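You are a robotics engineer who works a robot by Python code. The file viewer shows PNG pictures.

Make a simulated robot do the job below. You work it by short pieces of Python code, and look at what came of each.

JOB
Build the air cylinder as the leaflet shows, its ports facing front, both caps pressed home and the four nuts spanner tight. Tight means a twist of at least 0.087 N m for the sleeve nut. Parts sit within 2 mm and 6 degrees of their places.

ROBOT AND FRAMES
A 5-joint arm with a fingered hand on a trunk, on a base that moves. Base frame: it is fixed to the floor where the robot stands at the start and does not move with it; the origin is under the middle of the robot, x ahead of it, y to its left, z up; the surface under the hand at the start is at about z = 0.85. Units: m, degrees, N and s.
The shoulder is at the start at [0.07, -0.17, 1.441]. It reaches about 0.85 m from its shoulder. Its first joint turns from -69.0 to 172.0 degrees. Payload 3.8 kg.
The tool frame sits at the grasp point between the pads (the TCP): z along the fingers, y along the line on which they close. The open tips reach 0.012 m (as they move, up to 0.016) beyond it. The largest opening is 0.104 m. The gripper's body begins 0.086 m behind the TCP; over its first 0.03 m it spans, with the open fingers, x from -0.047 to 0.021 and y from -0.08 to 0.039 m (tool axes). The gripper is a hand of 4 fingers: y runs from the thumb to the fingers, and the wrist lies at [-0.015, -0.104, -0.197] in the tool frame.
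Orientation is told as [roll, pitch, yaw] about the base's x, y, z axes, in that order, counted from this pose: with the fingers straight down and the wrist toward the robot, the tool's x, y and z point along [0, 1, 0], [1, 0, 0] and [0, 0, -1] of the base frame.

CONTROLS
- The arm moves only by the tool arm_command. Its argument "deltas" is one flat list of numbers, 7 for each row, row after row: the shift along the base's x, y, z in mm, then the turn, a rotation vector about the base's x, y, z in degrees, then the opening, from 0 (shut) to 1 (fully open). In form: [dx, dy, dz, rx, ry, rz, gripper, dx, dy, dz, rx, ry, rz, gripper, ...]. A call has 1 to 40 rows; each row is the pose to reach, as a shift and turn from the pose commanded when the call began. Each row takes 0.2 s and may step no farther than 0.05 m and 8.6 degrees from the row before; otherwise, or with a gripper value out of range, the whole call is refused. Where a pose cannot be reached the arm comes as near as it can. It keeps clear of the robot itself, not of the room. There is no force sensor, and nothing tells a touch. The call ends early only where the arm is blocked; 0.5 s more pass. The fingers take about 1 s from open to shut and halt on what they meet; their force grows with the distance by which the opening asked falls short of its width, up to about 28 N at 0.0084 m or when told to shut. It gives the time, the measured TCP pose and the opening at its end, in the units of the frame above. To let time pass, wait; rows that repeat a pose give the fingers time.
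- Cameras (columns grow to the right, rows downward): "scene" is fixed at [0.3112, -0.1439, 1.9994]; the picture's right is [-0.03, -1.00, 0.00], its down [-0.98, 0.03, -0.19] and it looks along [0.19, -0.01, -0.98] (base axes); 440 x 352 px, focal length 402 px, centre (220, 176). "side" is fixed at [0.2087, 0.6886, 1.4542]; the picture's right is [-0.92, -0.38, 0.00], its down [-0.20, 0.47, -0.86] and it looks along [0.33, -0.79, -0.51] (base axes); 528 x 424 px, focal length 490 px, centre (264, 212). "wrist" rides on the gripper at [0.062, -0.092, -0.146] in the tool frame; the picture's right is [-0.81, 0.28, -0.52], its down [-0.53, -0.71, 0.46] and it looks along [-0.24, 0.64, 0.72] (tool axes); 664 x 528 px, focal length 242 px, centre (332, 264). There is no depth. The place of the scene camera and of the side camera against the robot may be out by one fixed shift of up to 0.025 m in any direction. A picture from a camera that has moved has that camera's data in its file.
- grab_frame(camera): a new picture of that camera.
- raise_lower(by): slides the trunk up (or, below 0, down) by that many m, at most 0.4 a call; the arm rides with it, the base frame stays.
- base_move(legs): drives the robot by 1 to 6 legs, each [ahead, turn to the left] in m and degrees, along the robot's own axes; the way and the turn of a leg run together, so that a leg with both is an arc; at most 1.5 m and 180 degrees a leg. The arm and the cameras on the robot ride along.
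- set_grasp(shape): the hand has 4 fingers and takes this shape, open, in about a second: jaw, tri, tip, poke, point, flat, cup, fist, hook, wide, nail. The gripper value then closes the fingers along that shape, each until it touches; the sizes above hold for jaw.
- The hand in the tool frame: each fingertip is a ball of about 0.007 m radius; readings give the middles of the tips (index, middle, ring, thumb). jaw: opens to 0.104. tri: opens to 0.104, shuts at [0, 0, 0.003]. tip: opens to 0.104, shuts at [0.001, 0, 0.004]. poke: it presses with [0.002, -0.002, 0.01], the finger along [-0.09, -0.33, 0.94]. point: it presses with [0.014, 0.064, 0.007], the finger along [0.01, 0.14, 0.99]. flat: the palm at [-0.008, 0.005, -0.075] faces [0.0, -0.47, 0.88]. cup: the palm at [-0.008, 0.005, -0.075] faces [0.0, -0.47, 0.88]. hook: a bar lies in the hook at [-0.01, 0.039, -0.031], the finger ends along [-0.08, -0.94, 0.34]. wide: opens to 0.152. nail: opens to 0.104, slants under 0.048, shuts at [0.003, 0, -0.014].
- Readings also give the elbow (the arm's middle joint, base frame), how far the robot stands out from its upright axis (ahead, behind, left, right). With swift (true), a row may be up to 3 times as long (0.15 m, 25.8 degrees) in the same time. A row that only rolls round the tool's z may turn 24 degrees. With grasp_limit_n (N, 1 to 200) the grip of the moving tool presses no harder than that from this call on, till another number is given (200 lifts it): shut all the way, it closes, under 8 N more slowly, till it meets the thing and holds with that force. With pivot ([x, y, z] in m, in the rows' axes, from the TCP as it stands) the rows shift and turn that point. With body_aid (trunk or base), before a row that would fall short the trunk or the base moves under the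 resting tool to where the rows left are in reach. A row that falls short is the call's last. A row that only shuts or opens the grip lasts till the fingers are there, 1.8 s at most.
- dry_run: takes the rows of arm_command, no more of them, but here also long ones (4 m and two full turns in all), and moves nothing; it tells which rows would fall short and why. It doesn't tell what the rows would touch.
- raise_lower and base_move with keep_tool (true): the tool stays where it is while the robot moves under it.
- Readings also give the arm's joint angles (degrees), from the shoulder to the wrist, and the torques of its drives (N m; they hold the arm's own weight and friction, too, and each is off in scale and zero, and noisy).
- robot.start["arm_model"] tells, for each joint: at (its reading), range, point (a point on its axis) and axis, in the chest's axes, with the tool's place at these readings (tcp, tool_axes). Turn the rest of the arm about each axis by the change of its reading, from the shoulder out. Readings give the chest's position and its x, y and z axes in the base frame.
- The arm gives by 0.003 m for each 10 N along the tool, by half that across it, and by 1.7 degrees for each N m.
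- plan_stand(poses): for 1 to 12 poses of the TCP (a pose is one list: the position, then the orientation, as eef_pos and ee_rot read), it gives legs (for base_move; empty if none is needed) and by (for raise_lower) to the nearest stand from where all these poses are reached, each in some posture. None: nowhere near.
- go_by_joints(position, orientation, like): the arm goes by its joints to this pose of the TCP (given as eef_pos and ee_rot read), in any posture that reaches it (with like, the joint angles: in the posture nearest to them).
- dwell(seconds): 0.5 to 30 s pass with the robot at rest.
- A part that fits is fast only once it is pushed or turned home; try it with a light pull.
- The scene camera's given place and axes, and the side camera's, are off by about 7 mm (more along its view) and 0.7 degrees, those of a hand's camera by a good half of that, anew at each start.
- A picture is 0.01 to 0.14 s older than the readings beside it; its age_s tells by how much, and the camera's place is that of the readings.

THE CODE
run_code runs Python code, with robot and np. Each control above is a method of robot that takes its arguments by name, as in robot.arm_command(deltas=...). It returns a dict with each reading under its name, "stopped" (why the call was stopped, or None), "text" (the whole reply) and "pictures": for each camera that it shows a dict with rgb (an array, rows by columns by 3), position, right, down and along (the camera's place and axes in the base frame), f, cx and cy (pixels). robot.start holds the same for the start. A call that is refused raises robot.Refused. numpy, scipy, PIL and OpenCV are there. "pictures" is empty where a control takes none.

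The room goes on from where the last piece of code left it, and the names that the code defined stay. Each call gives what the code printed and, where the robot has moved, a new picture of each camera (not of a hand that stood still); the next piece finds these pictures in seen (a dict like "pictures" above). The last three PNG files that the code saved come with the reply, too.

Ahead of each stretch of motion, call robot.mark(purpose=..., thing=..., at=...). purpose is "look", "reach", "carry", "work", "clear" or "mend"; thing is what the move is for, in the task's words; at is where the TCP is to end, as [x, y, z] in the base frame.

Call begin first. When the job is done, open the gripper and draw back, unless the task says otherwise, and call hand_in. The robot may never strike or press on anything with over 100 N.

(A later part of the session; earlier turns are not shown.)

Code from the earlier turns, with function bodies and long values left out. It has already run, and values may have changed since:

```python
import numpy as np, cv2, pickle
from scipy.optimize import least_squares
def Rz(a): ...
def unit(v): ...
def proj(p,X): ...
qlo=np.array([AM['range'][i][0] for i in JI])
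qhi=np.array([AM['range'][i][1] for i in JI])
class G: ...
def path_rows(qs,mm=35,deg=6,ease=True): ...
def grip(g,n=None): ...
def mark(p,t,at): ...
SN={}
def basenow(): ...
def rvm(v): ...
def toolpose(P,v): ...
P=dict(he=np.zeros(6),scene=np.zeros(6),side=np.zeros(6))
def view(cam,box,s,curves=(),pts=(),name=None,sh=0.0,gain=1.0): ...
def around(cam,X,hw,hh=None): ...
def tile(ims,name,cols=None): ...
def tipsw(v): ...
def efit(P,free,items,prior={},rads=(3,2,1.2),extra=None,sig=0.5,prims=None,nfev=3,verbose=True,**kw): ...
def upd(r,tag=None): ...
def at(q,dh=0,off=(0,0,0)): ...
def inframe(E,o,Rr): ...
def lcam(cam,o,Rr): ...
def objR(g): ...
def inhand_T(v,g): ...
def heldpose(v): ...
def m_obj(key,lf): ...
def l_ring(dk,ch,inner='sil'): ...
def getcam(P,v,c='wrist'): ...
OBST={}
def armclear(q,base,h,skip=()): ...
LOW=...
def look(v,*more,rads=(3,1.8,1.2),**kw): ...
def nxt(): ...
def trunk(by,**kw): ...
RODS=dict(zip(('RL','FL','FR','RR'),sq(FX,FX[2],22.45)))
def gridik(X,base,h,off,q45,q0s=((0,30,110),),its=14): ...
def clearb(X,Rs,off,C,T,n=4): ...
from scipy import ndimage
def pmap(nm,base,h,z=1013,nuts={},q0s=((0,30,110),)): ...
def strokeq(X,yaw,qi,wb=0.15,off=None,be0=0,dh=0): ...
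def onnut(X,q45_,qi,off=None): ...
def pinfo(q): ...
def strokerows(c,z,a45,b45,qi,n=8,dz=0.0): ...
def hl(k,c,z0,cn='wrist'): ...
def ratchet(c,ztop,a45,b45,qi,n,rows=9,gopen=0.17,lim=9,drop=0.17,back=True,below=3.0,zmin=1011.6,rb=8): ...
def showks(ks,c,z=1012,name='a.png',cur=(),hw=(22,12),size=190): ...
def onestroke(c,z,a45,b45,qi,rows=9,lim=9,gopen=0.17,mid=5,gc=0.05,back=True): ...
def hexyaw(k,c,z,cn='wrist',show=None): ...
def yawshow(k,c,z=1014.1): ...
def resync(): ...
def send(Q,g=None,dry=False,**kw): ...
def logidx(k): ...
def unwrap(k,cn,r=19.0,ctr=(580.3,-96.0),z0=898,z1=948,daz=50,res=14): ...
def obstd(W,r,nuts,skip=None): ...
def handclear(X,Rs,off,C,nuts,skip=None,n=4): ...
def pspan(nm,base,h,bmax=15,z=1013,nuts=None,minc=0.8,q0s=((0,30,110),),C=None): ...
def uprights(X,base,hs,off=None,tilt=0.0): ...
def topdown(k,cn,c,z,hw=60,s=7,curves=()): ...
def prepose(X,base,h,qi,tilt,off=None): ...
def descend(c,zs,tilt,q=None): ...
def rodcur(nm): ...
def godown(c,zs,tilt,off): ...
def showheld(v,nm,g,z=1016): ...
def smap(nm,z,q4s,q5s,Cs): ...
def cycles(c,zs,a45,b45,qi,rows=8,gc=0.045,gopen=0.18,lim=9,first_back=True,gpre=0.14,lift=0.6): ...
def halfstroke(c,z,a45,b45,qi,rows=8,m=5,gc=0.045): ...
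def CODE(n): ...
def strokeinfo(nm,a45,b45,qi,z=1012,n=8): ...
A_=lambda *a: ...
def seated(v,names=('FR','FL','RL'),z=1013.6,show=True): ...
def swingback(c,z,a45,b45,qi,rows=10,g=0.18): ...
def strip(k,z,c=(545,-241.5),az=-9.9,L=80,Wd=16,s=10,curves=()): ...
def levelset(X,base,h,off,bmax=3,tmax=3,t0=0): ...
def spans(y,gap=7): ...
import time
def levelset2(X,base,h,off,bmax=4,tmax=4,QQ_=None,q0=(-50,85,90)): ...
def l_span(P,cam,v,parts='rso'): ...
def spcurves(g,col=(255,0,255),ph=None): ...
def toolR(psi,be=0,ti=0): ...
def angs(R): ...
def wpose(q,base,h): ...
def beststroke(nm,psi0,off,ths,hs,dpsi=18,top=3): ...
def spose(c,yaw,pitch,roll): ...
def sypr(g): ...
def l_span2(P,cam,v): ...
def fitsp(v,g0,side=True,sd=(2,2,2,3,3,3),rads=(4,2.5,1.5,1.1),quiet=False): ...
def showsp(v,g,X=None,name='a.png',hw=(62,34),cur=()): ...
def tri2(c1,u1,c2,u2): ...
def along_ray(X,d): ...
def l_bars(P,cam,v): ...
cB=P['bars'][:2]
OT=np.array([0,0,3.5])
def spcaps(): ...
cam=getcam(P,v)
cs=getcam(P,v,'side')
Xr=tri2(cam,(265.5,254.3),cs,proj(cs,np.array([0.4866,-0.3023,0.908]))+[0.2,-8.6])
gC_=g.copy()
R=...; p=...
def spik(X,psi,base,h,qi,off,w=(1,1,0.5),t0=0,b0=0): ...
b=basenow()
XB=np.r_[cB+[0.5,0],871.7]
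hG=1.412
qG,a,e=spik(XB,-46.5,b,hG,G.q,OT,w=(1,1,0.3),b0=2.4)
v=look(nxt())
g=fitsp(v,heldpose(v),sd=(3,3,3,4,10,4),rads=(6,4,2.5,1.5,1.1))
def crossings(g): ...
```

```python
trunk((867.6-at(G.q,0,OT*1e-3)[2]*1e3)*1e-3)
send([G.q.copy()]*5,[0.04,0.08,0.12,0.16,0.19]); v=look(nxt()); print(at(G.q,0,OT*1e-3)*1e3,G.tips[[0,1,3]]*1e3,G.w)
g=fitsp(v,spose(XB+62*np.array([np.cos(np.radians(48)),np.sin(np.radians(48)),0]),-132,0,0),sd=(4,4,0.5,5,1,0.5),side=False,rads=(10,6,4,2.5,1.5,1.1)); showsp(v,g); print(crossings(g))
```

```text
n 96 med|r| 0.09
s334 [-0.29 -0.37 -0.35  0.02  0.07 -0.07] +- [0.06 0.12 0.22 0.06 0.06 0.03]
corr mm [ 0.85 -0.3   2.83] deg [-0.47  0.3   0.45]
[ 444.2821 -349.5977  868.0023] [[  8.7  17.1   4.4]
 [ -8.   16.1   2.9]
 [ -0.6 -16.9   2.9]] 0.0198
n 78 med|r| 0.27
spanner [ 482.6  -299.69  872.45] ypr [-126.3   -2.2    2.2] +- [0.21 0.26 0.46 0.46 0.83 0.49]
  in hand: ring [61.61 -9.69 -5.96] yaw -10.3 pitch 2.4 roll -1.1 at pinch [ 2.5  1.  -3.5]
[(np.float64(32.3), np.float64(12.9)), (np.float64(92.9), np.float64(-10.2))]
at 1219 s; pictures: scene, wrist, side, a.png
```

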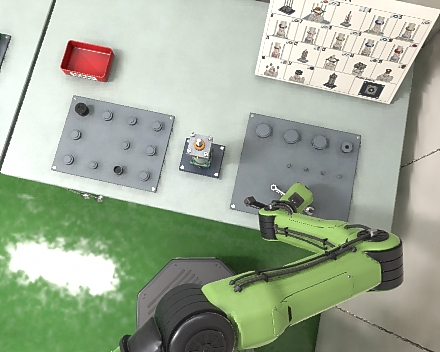

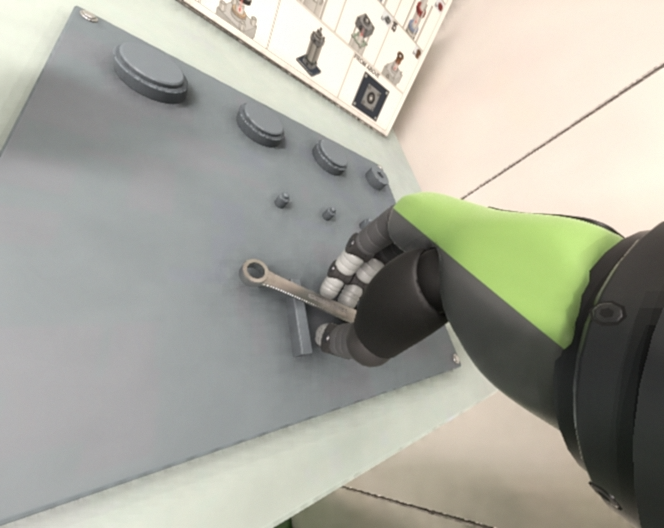

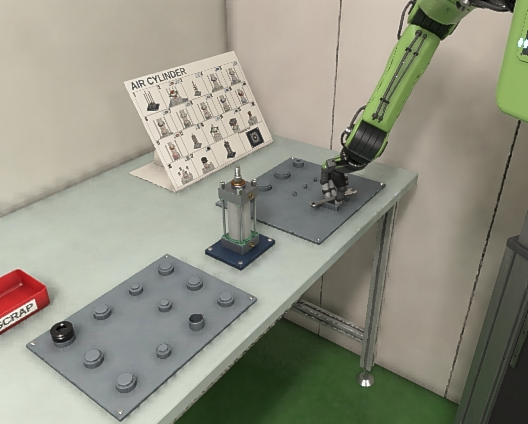

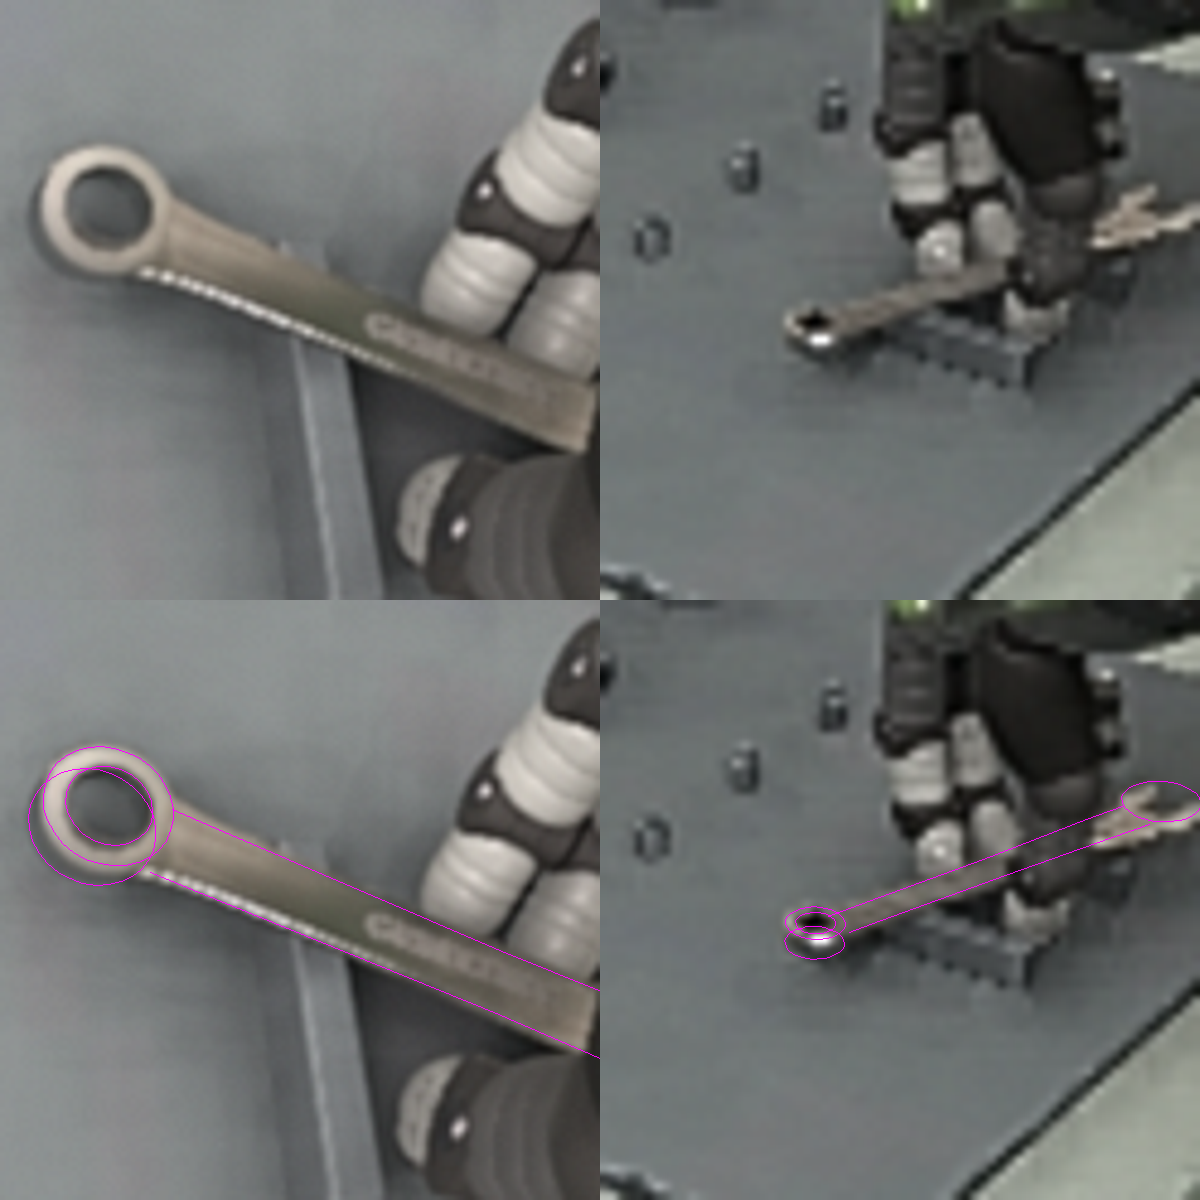

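```python
grip(0.235); v=look(nxt()); print(at(G.q,0,OT*1e-3)*1e3,G.tips[[0,1,3]]*1e3,G.w)
g=fitsp(v,spose(g[:3],-128,0,0),sd=(4,4,0.3,5,3,0.3),side=False,rads=(6,4,2.5,1.5,1.1)); showsp(v,g); print(crossings(g))
```

```text
n 76 med|r| 0.08
s335 [-0.11 -0.3  -0.3   0.01  0.07 -0.02] +- [0.15 0.47 0.27 0.06 0.07 0.03]
corr mm [1.08 1.03 3.3 ] deg [-0.46  0.27  0.52]
[ 444.5334 -348.1847  868.4706] [[  8.7  18.6   3.8]
 [ -9.5  18.2   2.9]
 [ -0.7 -20.4   3.9]] 0.0255
n 95 med|r| 0.25
spanner [ 483.34 -300.11  872.35] ypr [-126.8   -0.9    0.6] +- [0.14 0.19 0.29 0.57 0.96 0.29]
  in hand: ring [60.77 -7.96 -5.23] yaw -9.7 pitch 3.7 roll 0.6 at pinch [ 2.5  2.  -1.4]
[(np.float64(32.1), np.float64(13.6)), (np.float64(92.9), np.float64(-10.1))]
at 1219 s; pictures: scene, wrist, side, a.png
```

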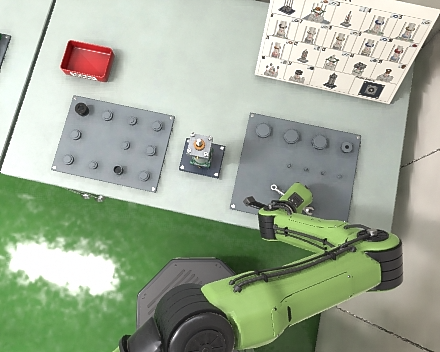

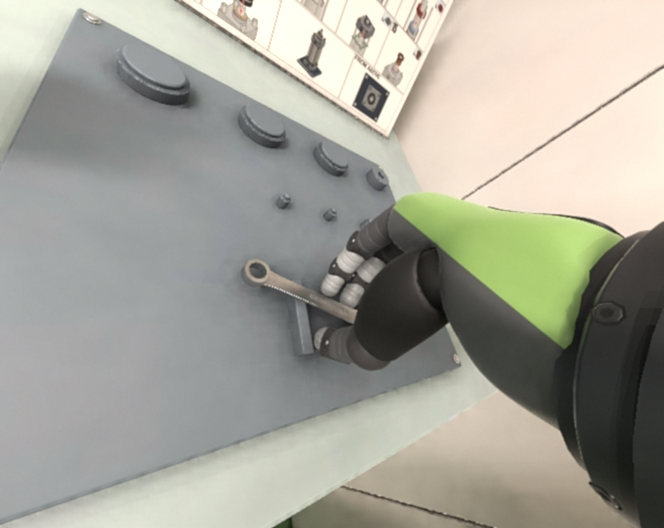

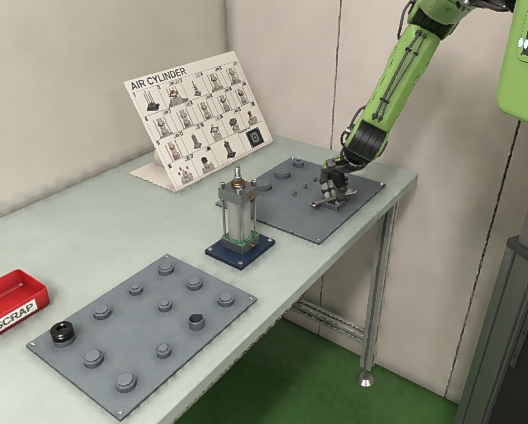

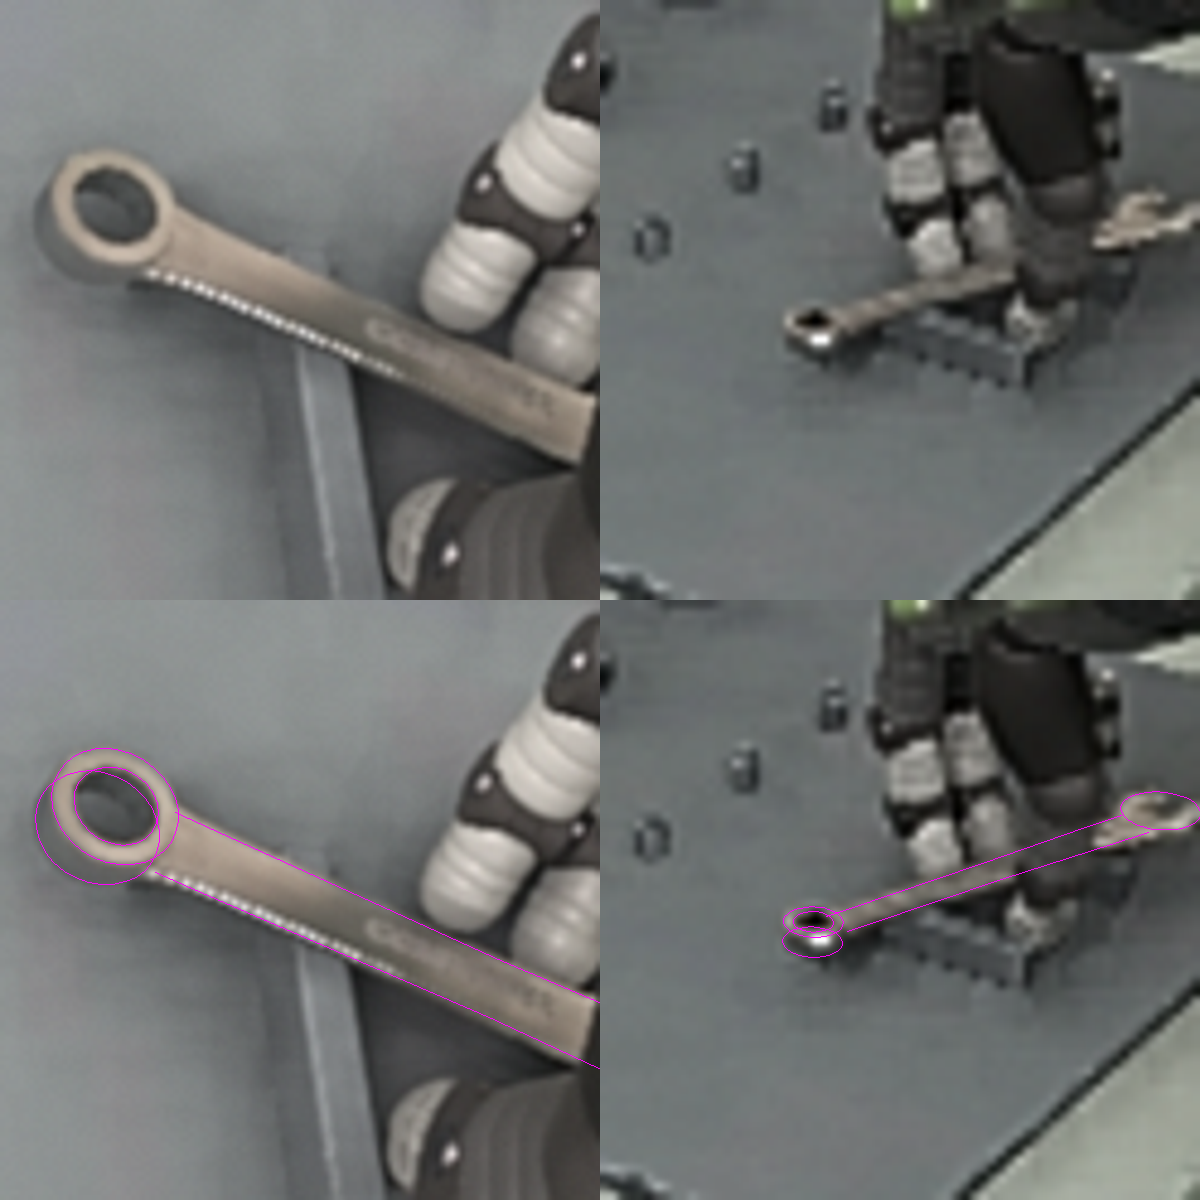

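```python
gS=g.copy(); mark('reach','spanner',XB*1e-3); trunk(0.0034); v=look(nxt()); zo=at(G.q,0,OT*1e-3)[2]*1e3; print(zo,tipsw(v)[[0,1,3],2]*1e3)
if abs(zo-871.4)<0.6:
    grip(0.0,5); v=look(nxt()); print(G.tips[[0,1,3]]*1e3,G.w,tipsw(v)[[0,1,3],2]*1e3)
    g=fitsp(v,spose(XB+61*np.array([np.cos(np.radians(48)),np.sin(np.radians(48)),0]),-132,0,0),sd=(3,3,0.5,4,4,0.5),side=False,rads=(7,4,2.5,1.5,1.1)); showsp(v,g)
```

```text
n 92 med|r| 0.14
s336 [-0.   -0.08 -0.04 -0.04  0.11 -0.04] +- [0.07 0.15 0.25 0.06 0.06 0.03]
corr mm [1.27 0.31 2.74] deg [-0.46  0.1   0.54]
871.3131946177059 [871.0481 871.682  870.2333]
n 96 med|r| 0.09
s337 [-0.41  0.28  0.09  0.    0.06 -0.02] +- [0.06 0.12 0.23 0.06 0.06 0.03]
corr mm [ 0.91 -0.41  2.33] deg [-0.48  0.13  0.53]
[[  9.2   8.5   4.3]
 [ -8.8  10.    3.4]
 [ -0.2 -12.    3.4]] 0.0063 [869.7367 872.0093 870.5897]
n 65 med|r| 0.28
spanner [ 484.06 -303.63  871.72] ypr [-133.4   -2.2    2.1] +- [0.22 0.3  0.48 0.7  1.26 0.49]
  in hand: ring [60.22 -5.9  -1.97] yaw -3.1 pitch 2.1 roll -0.3 at pinch [ 2.5 -2.7  0.2]
at 1222 s; pictures: scene, wrist, side, a.png
```

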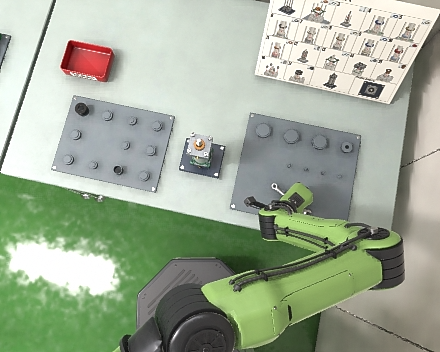

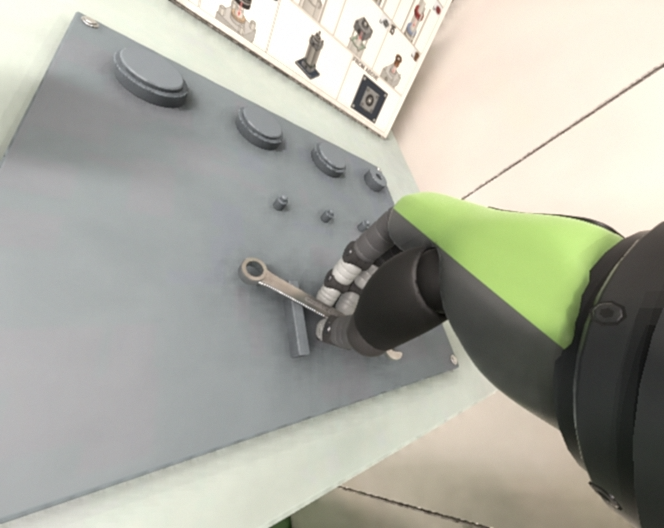

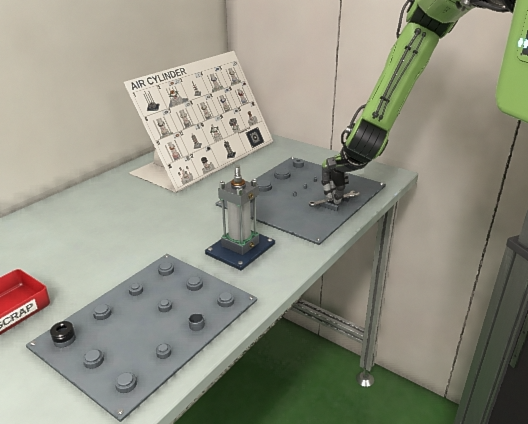

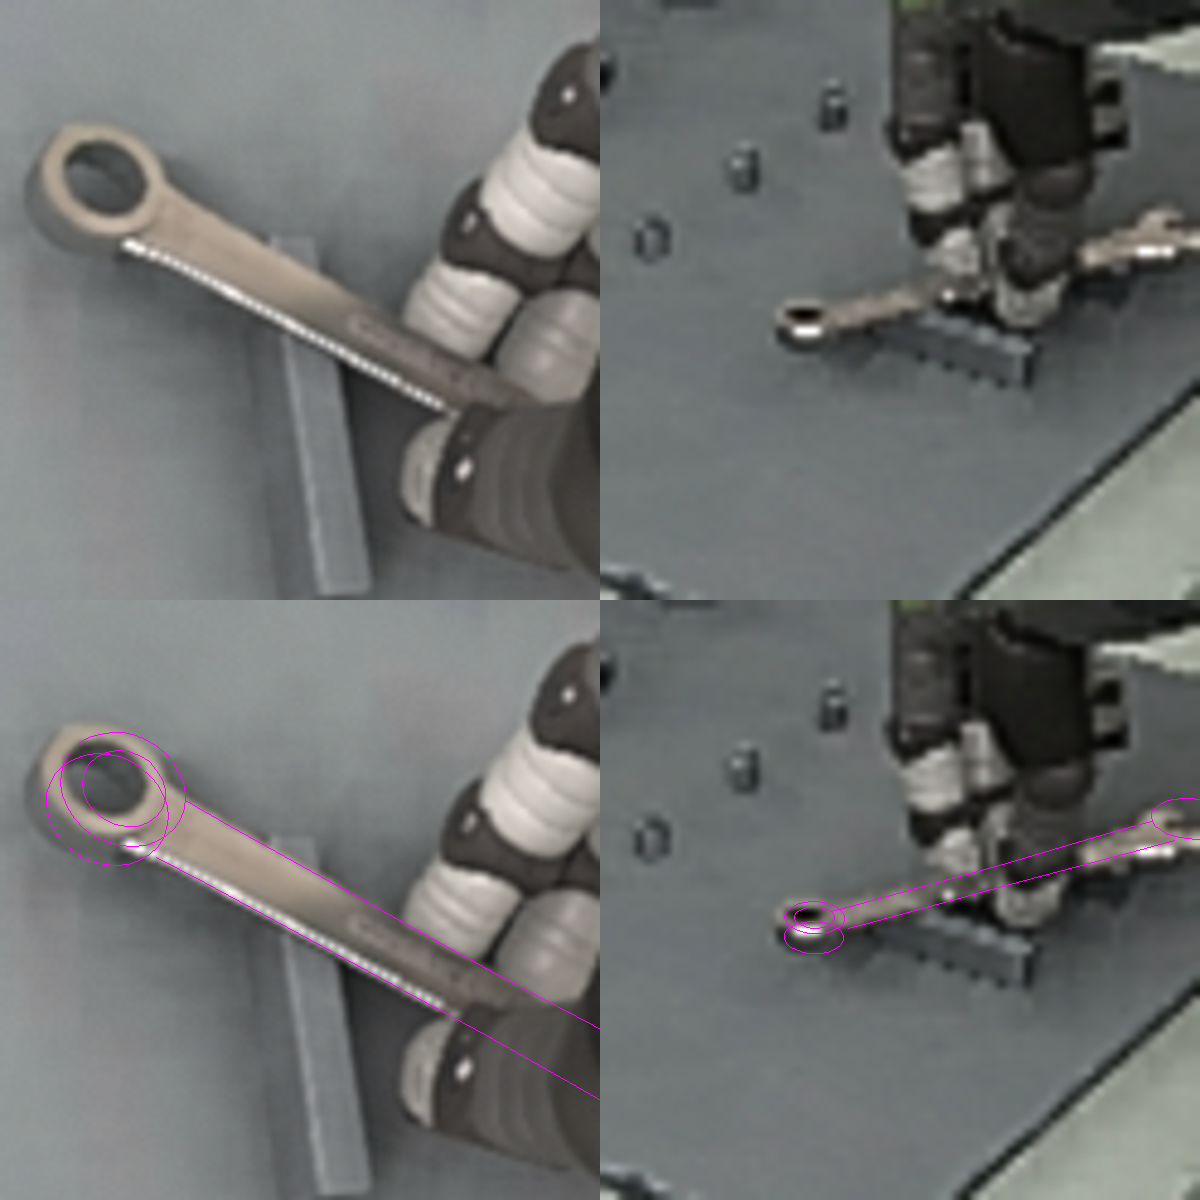

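```python
src='''
def gscore(cam,g,lf,G_):
    Rr=objR(g); E=[inframe(e,g[:3],Rr) for e,ch in lf(P,lcam(cam,g[:3],Rr),None)]; s=0
    for e in E:
        X=e[0][e[3]]; u=proj(cam,X*1e-3); t=proj(cam,(X+0.3*e[1][e[3]])*1e-3)-u; t/=np.linalg.norm(t,axis=1)[:,None]; co=(u-0.5)[:,::-1].T
        gx,gy=[ndimage.map_coordinates(a,co,order=1) for a in G_]; s+=np.minimum(np.abs(gx*t[:,1]-gy*t[:,0]),22).sum()*(1 if len(X)!=30 else 0.4)
    return s
def findsp(v,g0,span=7,step=0.7):
    """coarse search: slide along the shaft and swing the ring across"""
    cam=getcam(P,v); a=ndimage.gaussian_filter(cam['rgb'].astype(float).mean(2),0.5); G_=np.gradient(a)[::-1]; y,pt,ro=sypr(g0); Rr=objR(g0); best=[]
    for dx in np.arange(-span*0.6,span*0.6+.1,step):
        for dy in np.arange(-span,span+.1,step):
            g=spose(g0[:3]+Rr@[dx,dy,0],y-np.degrees(dy/63),pt,ro); best.append((gscore(cam,g,l_span2,G_),tuple(g)))
    return np.array(max(best)[1])
def track(v,g0=None,span=5,sd=(1.5,1.5,1.2,2,4,1.5),side=True,keep=True):
    g=fitsp(v,findsp(v,heldpose(v) if g0 is None else g0,span),side=side,sd=sd,rads=(2,1.3,1.0))
    if keep: G.ho,G.hR=inhand_T(v,g)
    return g
'''
open('lib65.py','w').write(src); exec(src)
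g=track(v,spose([486,-302,871.4],-133,0,0),sd=(2,2,0.3,3,2,0.3),side=False)
mark('carry','spanner',np.r_[RODS['FR'],1010]*1e-3); trunk(0.012); v=look(nxt()); g=track(v); print(G.tips[[0,1,3]]*1e3); va=v
upd(robot.dwell(seconds=5)); v=look(nxt()); g=track(v); print(G.tips[[0,1,3]]*1e3); showsp(v,g)
tile([view(getcam(P,k),(232,250,352,330),6.5,sh=0.6) for k in ('s337',va,v)],'b.png',cols=2)
```

```text
n 80 med|r| 0.21
spanner [ 485.96 -301.71  871.38] ypr [-132.    -0.2    0.1] +- [0.14 0.18 0.29 0.52 0.89 0.29]
  in hand: ring [62.93 -5.99 -1.83] yaw -4.5 pitch 4.1 roll 1.6 at pinch [ 2.5 -1.3  2.6]
n 98 med|r| 0.07
s338 [ 0.35 -1.18  0.61 -0.03  0.03 -0.03] +- [0.08 0.13 0.24 0.06 0.06 0.03]
corr mm [ 1.32 -0.15  1.98] deg [-0.47  0.2   0.4 ]
n 77 med|r| 0.44
spanner [ 487.83 -302.65  885.95] ypr [-136.     0.3   -3.1] +- [0.39 0.46 0.76 0.79 1.15 1.02]
  in hand: ring [62.92 -4.14 -4.74] yaw -0.6 pitch 4.6 roll 5.0 at pinch [ 2.5 -3.5  0.1]
[[ 8.2  5.1  3.7]
 [-7.8  7.4  2.8]
 [ 0.6 -7.6  2.3]]
n 98 med|r| 0.08
s339 [ 0.44 -1.22  0.63 -0.06  0.04 -0.02] +- [0.08 0.13 0.24 0.06 0.06 0.03]
corr mm [ 1.29 -0.26  2.11] deg [-0.5   0.22  0.42]
n 89 med|r| 0.39
spanner [ 489.55 -307.07  887.23] ypr [-141.1   -0.9   -5.4] +- [0.35 0.45 0.7  0.7  0.93 0.74]
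  in hand: ring [61.13  0.25 -5.63] yaw 4.5 pitch 3.2 roll 7.8 at pinch [ 2.5 -4.3 -2.3]
[[ 8.8  3.5  3.8]
 [-9.   6.1  4.3]
 [-0.1 -7.2  1.9]]
at 1227 s; pictures: scene, wrist, side, a.png, b.png
```

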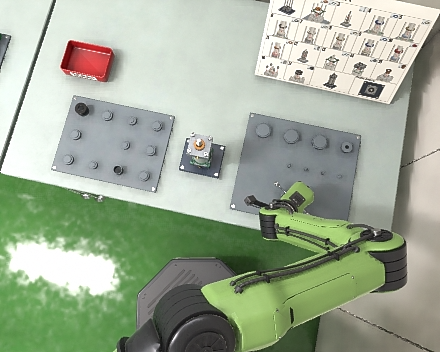

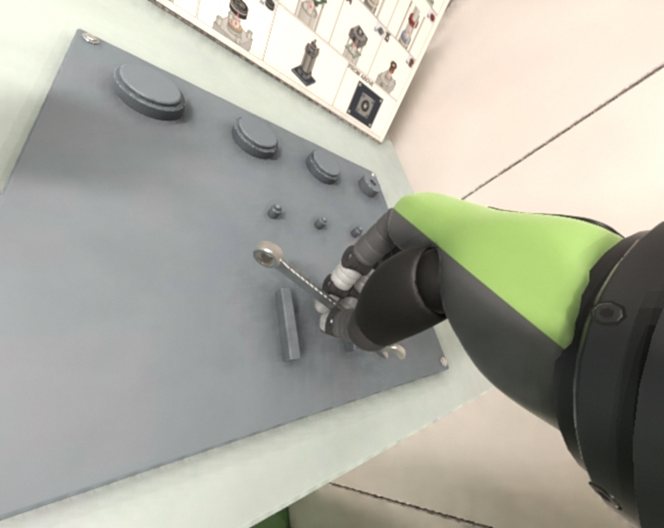

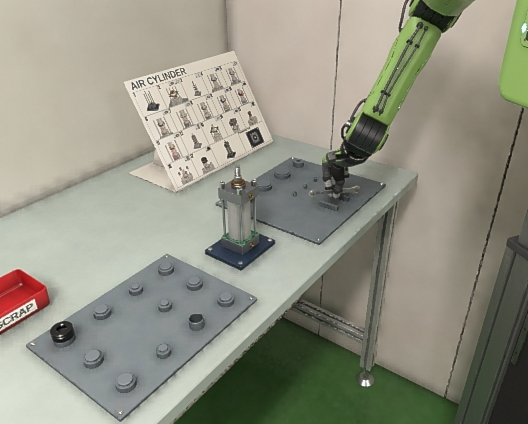

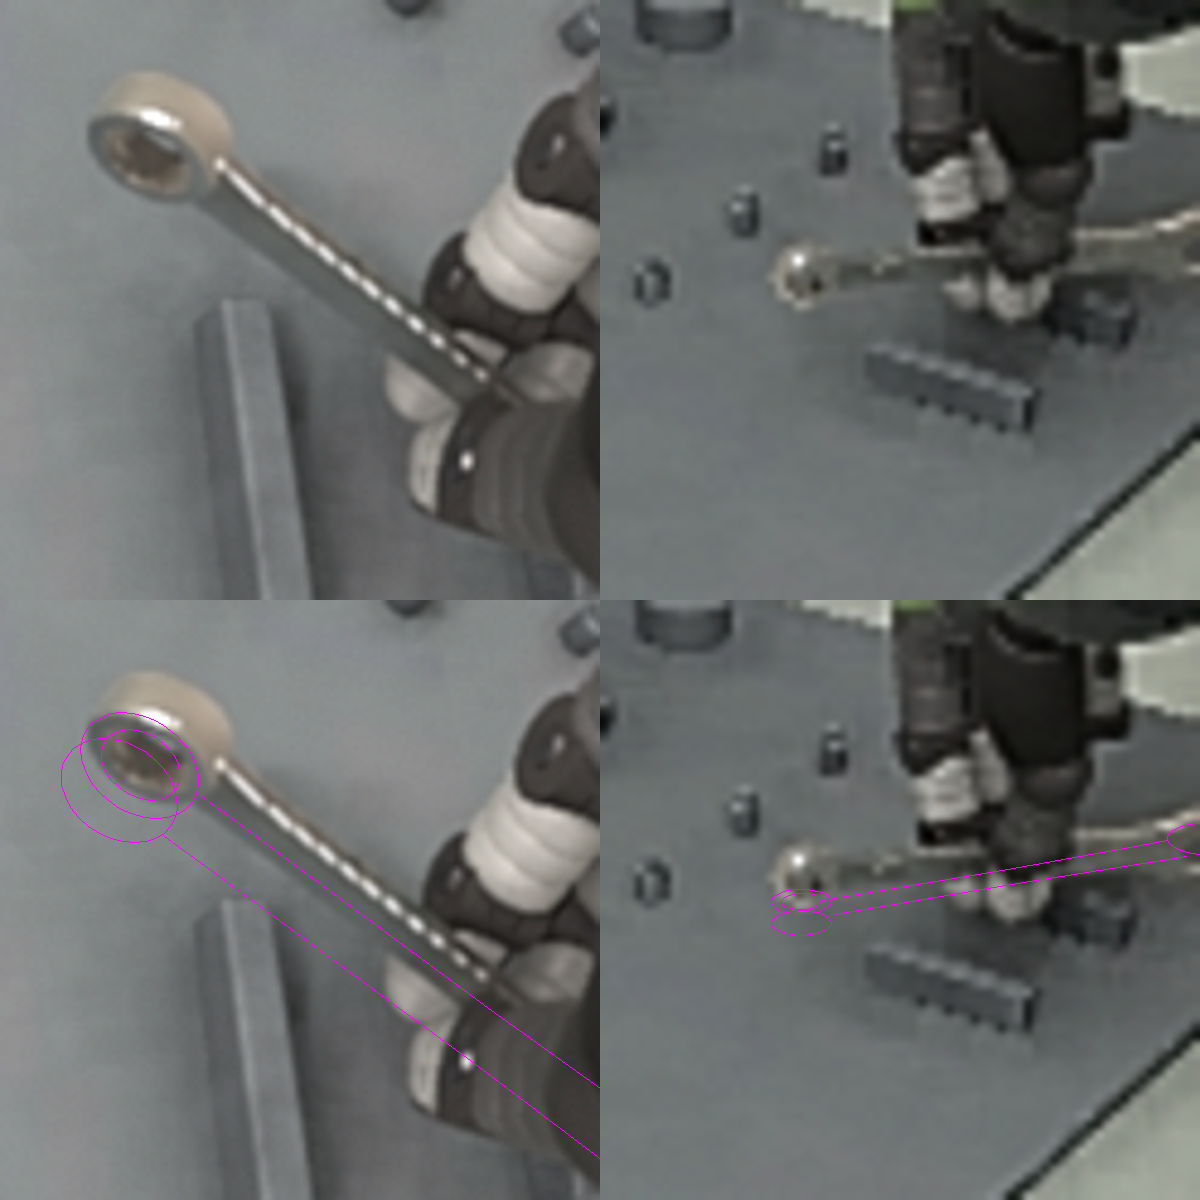

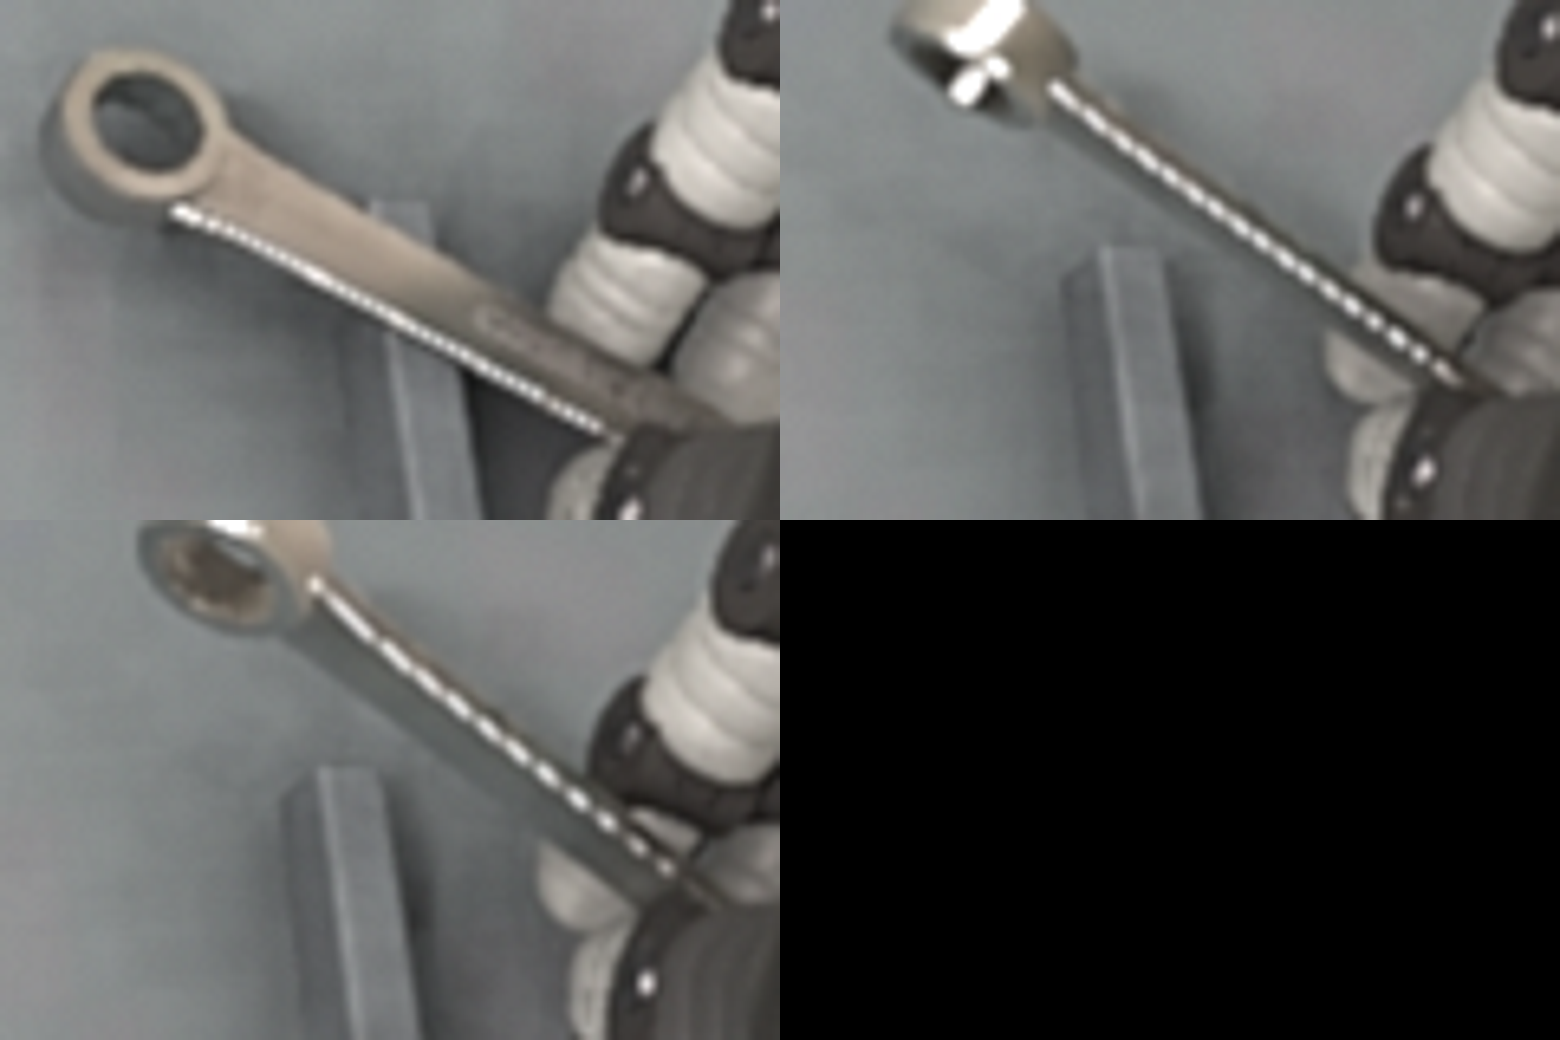

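```python
v='s339'; cam=getcam(P,v); cs=getcam(P,v,'side'); p,R=toolpose(P,v)
Xr=tri2(cam,(267.5,254.5),cs,proj(cs,np.array([0.48955,-0.30707,0.88723]))+[0,-4.0]); print(Xr,R.T@(Xr-p*1e3))
def l_span3(P,cam,v): return l_span(P,cam,v,'rs')
def fitsp3(v,g0,sd=(2,2,2,3,6,3),side=True,rads=(3,2,1.3,1.0)):
    """fit in a frame that turns with the guess (any roll)"""
    o0,R0_=np.array(g0[0]),g0[1]; P['dsp']=np.zeros(6)
    def mk(lf):
        def f(P,cam,vv):
            d=P['dsp']; o=o0+d[:3]; Rr=R0_@rvm(d[3:]); return [(inframe(E,o,Rr),ch) for E,ch in lf(P,lcam(cam,o,Rr),vv)]
        return f
    it=[(v,'wrist',mk(l_span3))]+([(v,'side',mk(lambda P,cc,vv:l_span(P,cc,vv,'rso')))] if side else [])
    s=efit(P,['dsp'],it,prior={'dsp':(np.zeros(6),[sd[0],sd[1],sd[2],sd[4],sd[5],sd[3]])},rads=rads); d=P['dsp']; return o0+d[:3],R0_@rvm(d[3:])
def spc(o,Rr,col=(255,0,255)): return [((o+c[0]*1e3@Rr.T)*1e-3,col) for c in spcurves(np.zeros(6))]
def showsp3(v,o,Rr,X=None,hw=(62,34),name='a.png',cur=()):
    X=(o+Rr[:,0]*28 if X is None else np.array(X))*1e-3; ims=[]
    for cu in ((),spc(o,Rr)+list(cur)):
        for cn,h in zip(('wrist','side'),hw): c=getcam(P,v,cn); ims.append(view(c,around(c,X,h),300/h,sh=0.6,curves=cu))
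    tile(ims,name,cols=2)
e=unit(p*1e3+R@[0,-2,0.5]-Xr); n=-R[:,1]; n=unit(n-e*(n@e)); o,Rr=fitsp3(v,(Xr,np.c_[e,np.cross(n,e),n]))
print('ring in hand',(R.T@(o-p*1e3)).round(1),'axis',(R.T@Rr[:,0]).round(3),'normal',(R.T@Rr[:,2]).round(3),'at 62',(R.T@(o+62*Rr[:,0]-p*1e3)).round(1)); showsp3(v,o,Rr)
QQ3=np.array([(a,b_) for a in np.arange(-112,113,4.) for b_ in np.arange(-170,171,4.)])
def setB(X,base,h,off,tol=4,q0s=((0,30,110),(-50,85,90))):
    out=[]
    for Qs,ok,Rs in gridik(np.array(X,float),base,h,off,QQ3,q0s=q0s,its=12):
        m=ok&(Rs[:,2,1]<-np.cos(np.radians(tol))); out.append((Qs[m],np.degrees(np.arctan2(Rs[m,1,2],Rs[m,0,2]))))
    return [np.concatenate([o[i] for o in out]) for i in range(2)]
OF=np.array([62,-1,0.]); t0=time.time()
for h in (1.4845,1.42,1.36,1.30,1.24):
    row={}
    for nm in ('RR','RL'):
        Qs,ya=setB(np.r_[RODS[nm],1010],b,h,OF); row[nm]=[(s,Qs[np.argmin(np.abs(ya-np.mean(s)))].round().astype(int).tolist()) for s in spans(ya,9)]
    print(h,row)
print(time.time()-t0)
```

```text
[ 489.4779 -305.6345  898.7499] [ 61.2027  -0.4405 -17.226 ]
n 175 med|r| 0.44
ring in hand [ 61.   -1.  -18.1] axis [-0.934  0.066  0.352] normal [-0.03  -0.994  0.108] at 62 [3.1 3.1 3.8]
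1.4845 {'RR': [((54, 59), [-47, 51, 98, 4, -138])], 'RL': [((37, 43), [-34, 36, 107, -24, -142])]}
1.42 {'RR': [], 'RL': [((86, 86), [-55, 77, 95, 28, -134])]}
1.36 {'RR': [], 'RL': [((112, 116), [-60, 92, 79, 60, -142])]}
1.3 {'RR': [], 'RL': [((13, 23), [-26, 52, 140, -76, -114])]}
1.24 {'RR': [], 'RL': []}
13.757381916046143
at 1227 s; pictures: a.png
```

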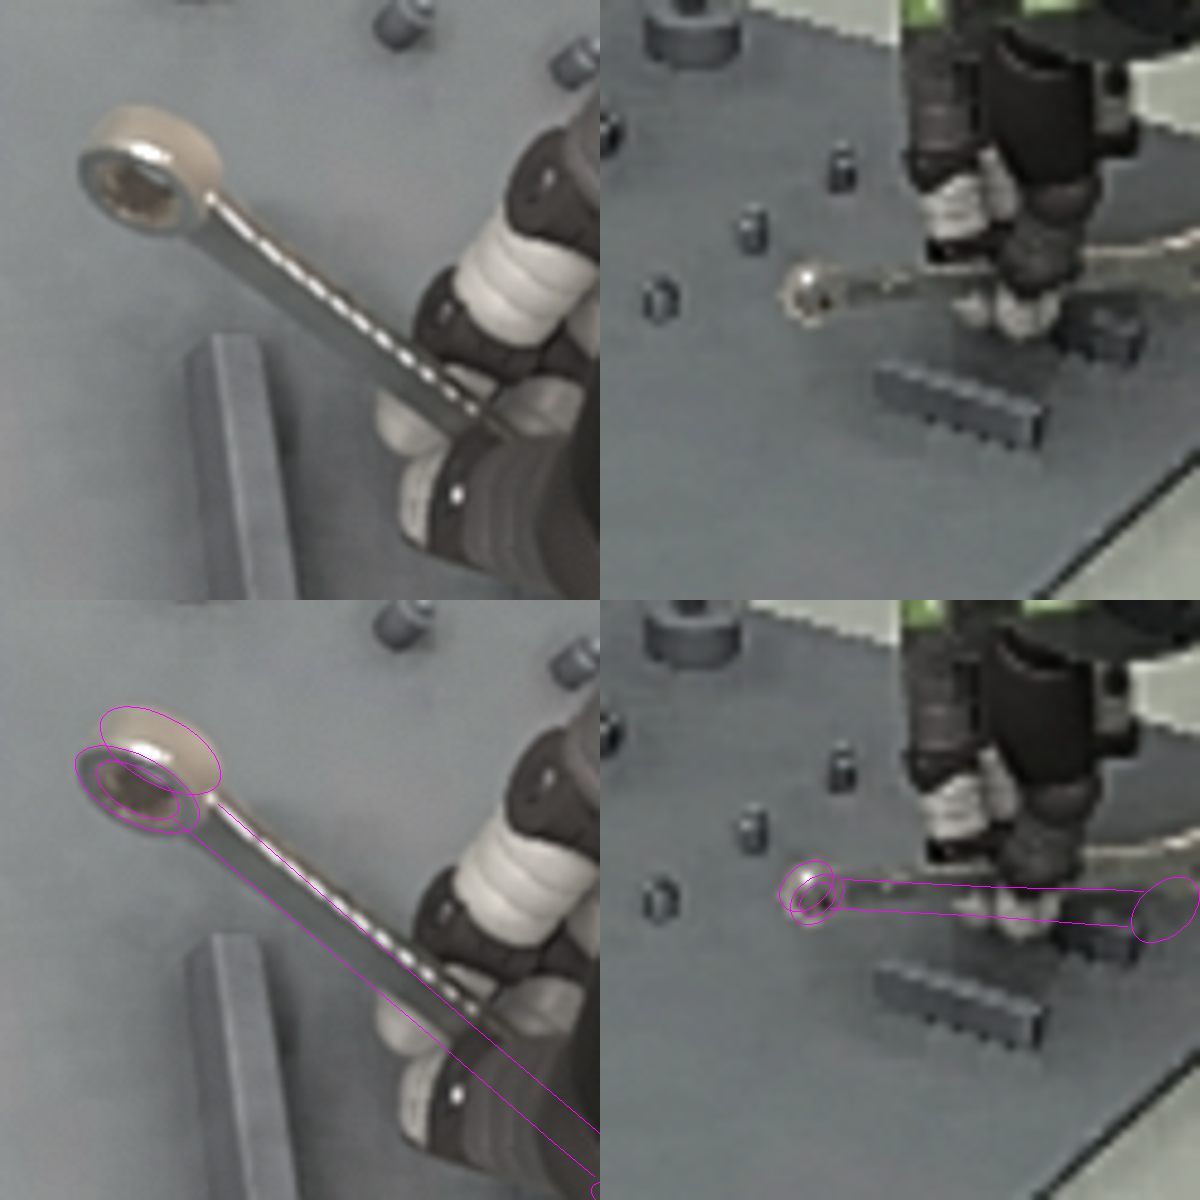

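```python
b=basenow(); ONG=np.array([2.5,0,-7.6])
OBST2=dict(OBST)
def armclear2(q,base,h):
    """as armclear, with the cylinder's true shape"""
    old=dict(OBST); OBST.pop('cage'); OBST.update(cap=(580.3,-95.8,42,1014),rod=(580.3,-95.8,8,1047)); OBST.pop('tubeF',None)
    try: return armclear(q,base,h)
    finally: OBST.clear(); OBST.update(old)
print(OBST)
for c in ((548,-262),(545,-278),(530,-272),(520,-262)):
    for ps in (-75,-85):
        best=[]
        for h in (1.4845,1.46,1.44,1.42,1.40):
            q,a,e=spik(np.r_[c,862.2],ps,b,h,np.array([-12,32,80,-85,125.]),ONG,w=(1,1,0.4),b0=2.5)
            if e<0.3: best.append((round(np.hypot(a[1]-2.5,0.4*a[2]),1),h,q.round().astype(int).tolist(),a.round(1).tolist(),armclear2(q,b,h)))
        print(c,ps,sorted(best)[:1])
    for ps in (95,105):
        best=[]
        for h in (1.38,1.36,1.34,1.32,1.30):
            q,a,e=spik(np.r_[c,868],ps,b,h,np.array([-62,80,75,45,45.]),OT,w=(1,0.3,0.6),b0=10)
            if e<0.3: best.append((round(np.hypot(0.3*(a[1]-10),0.6*a[2]),1),h,q.round().astype(int).tolist(),a.round(1).tolist(),armclear2(q,b,h)))
        print('   deposit',ps,sorted(best)[:1])
print({k:np.round(LOW[k],0).tolist() for k in ('g1post','g2post','tubepost')})
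```

```text
{'cage': (580, -96, 35, 1047), 'tubeF': (580.3, -95.9, 41, 1002)}
(548, -262) -75 [(np.float64(0.0), 1.4845, [-16, 34, 74, -78, 123], [-75.0, 2.5, -0.0], (-15, 'cam', 'cap'))]
(548, -262) -85 [(np.float64(1.7), 1.4845, [-13, 33, 71, -82, 131], [-85.0, 3.6, 3.1], (-9, 'cam', 'cap'))]
   deposit 95 [(np.float64(0.5), 1.32, [-61, 81, 66, 61, 39], [95.0, 11.5, 0.4], (90, 'wrist', 'table'))]
   deposit 105 [(np.float64(0.7), 1.3, [-64, 85, 64, 68, 34], [105.0, 12.3, -0.3], (89, 'wrist', 'table'))]
(545, -278) -75 [(np.float64(0.8), 1.4845, [-18, 35, 74, -76, 125], [-75.0, 3.1, 1.4], (2, 'cam', 'cap'))]
(545, -278) -85 [(np.float64(2.5), 1.4845, [-16, 34, 72, -80, 133], [-85.0, 4.1, 4.7], (5, 'cam', 'cap'))]
   deposit 95 [(np.float64(0.4), 1.32, [-62, 80, 63, 63, 38], [95.0, 11.1, 0.3], (91, 'wrist', 'table'))]
   deposit 105 [(np.float64(1.3), 1.3, [-64, 83, 61, 70, 32], [104.9, 12.9, -1.6], (89, 'wrist', 'table'))]
(530, -272) -75 [(np.float64(0.3), 1.4845, [-20, 34, 77, -78, 125], [-75.0, 2.7, 0.5], (-1, 'cam', 'cap'))]
(530, -272) -85 [(np.float64(2.1), 1.4845, [-18, 33, 75, -81, 134], [-85.0, 3.8, 4.0], (1, 'cam', 'cap'))]
   deposit 95 [(np.float64(0.5), 1.34, [-64, 79, 69, 56, 36], [95.0, 8.4, -0.5], (95, 'wrist', 'table'))]
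   deposit 105 [(np.float64(1.7), 1.3, [-64, 82, 63, 72, 32], [105.0, 15.6, -0.7], (84, 'wrist', 'table'))]
(520, -262) -75 [(np.float64(0.4), 1.4845, [-20, 33, 79, -80, 125], [-75.0, 2.2, -0.7], (-6, 'cam', 'cap'))]
(520, -262) -85 [(np.float64(1.4), 1.4845, [-18, 32, 77, -83, 133], [-85.0, 3.4, 2.8], (-6, 'cam', 'cap'))]
   deposit 95 [(np.float64(0.2), 1.34, [-63, 78, 70, 56, 36], [95.0, 10.6, 0.2], (92, 'wrist', 'table'))]
   deposit 105 [(np.float64(2.2), 1.3, [-64, 82, 64, 72, 32], [105.0, 17.4, 0.3], (80, 'wrist', 'table'))]
{'g1post': [657.0, -280.0, 24.0, 870.0], 'g2post': [637.0, -362.0, 24.0, 873.0], 'tubepost': [616.0, -445.0, 24.0, 873.0]}
at 1227 s; pictures: none, as the robot has not moved
```

```python
tile([topdown(k,'wrist',(560,-320),z,hw=120,s=3) for k,z in (('s332',870),('s332',859),('s326',870),('s329',859))],'a.png',cols=2)
```

```text
at 1227 s; pictures: a.png
```

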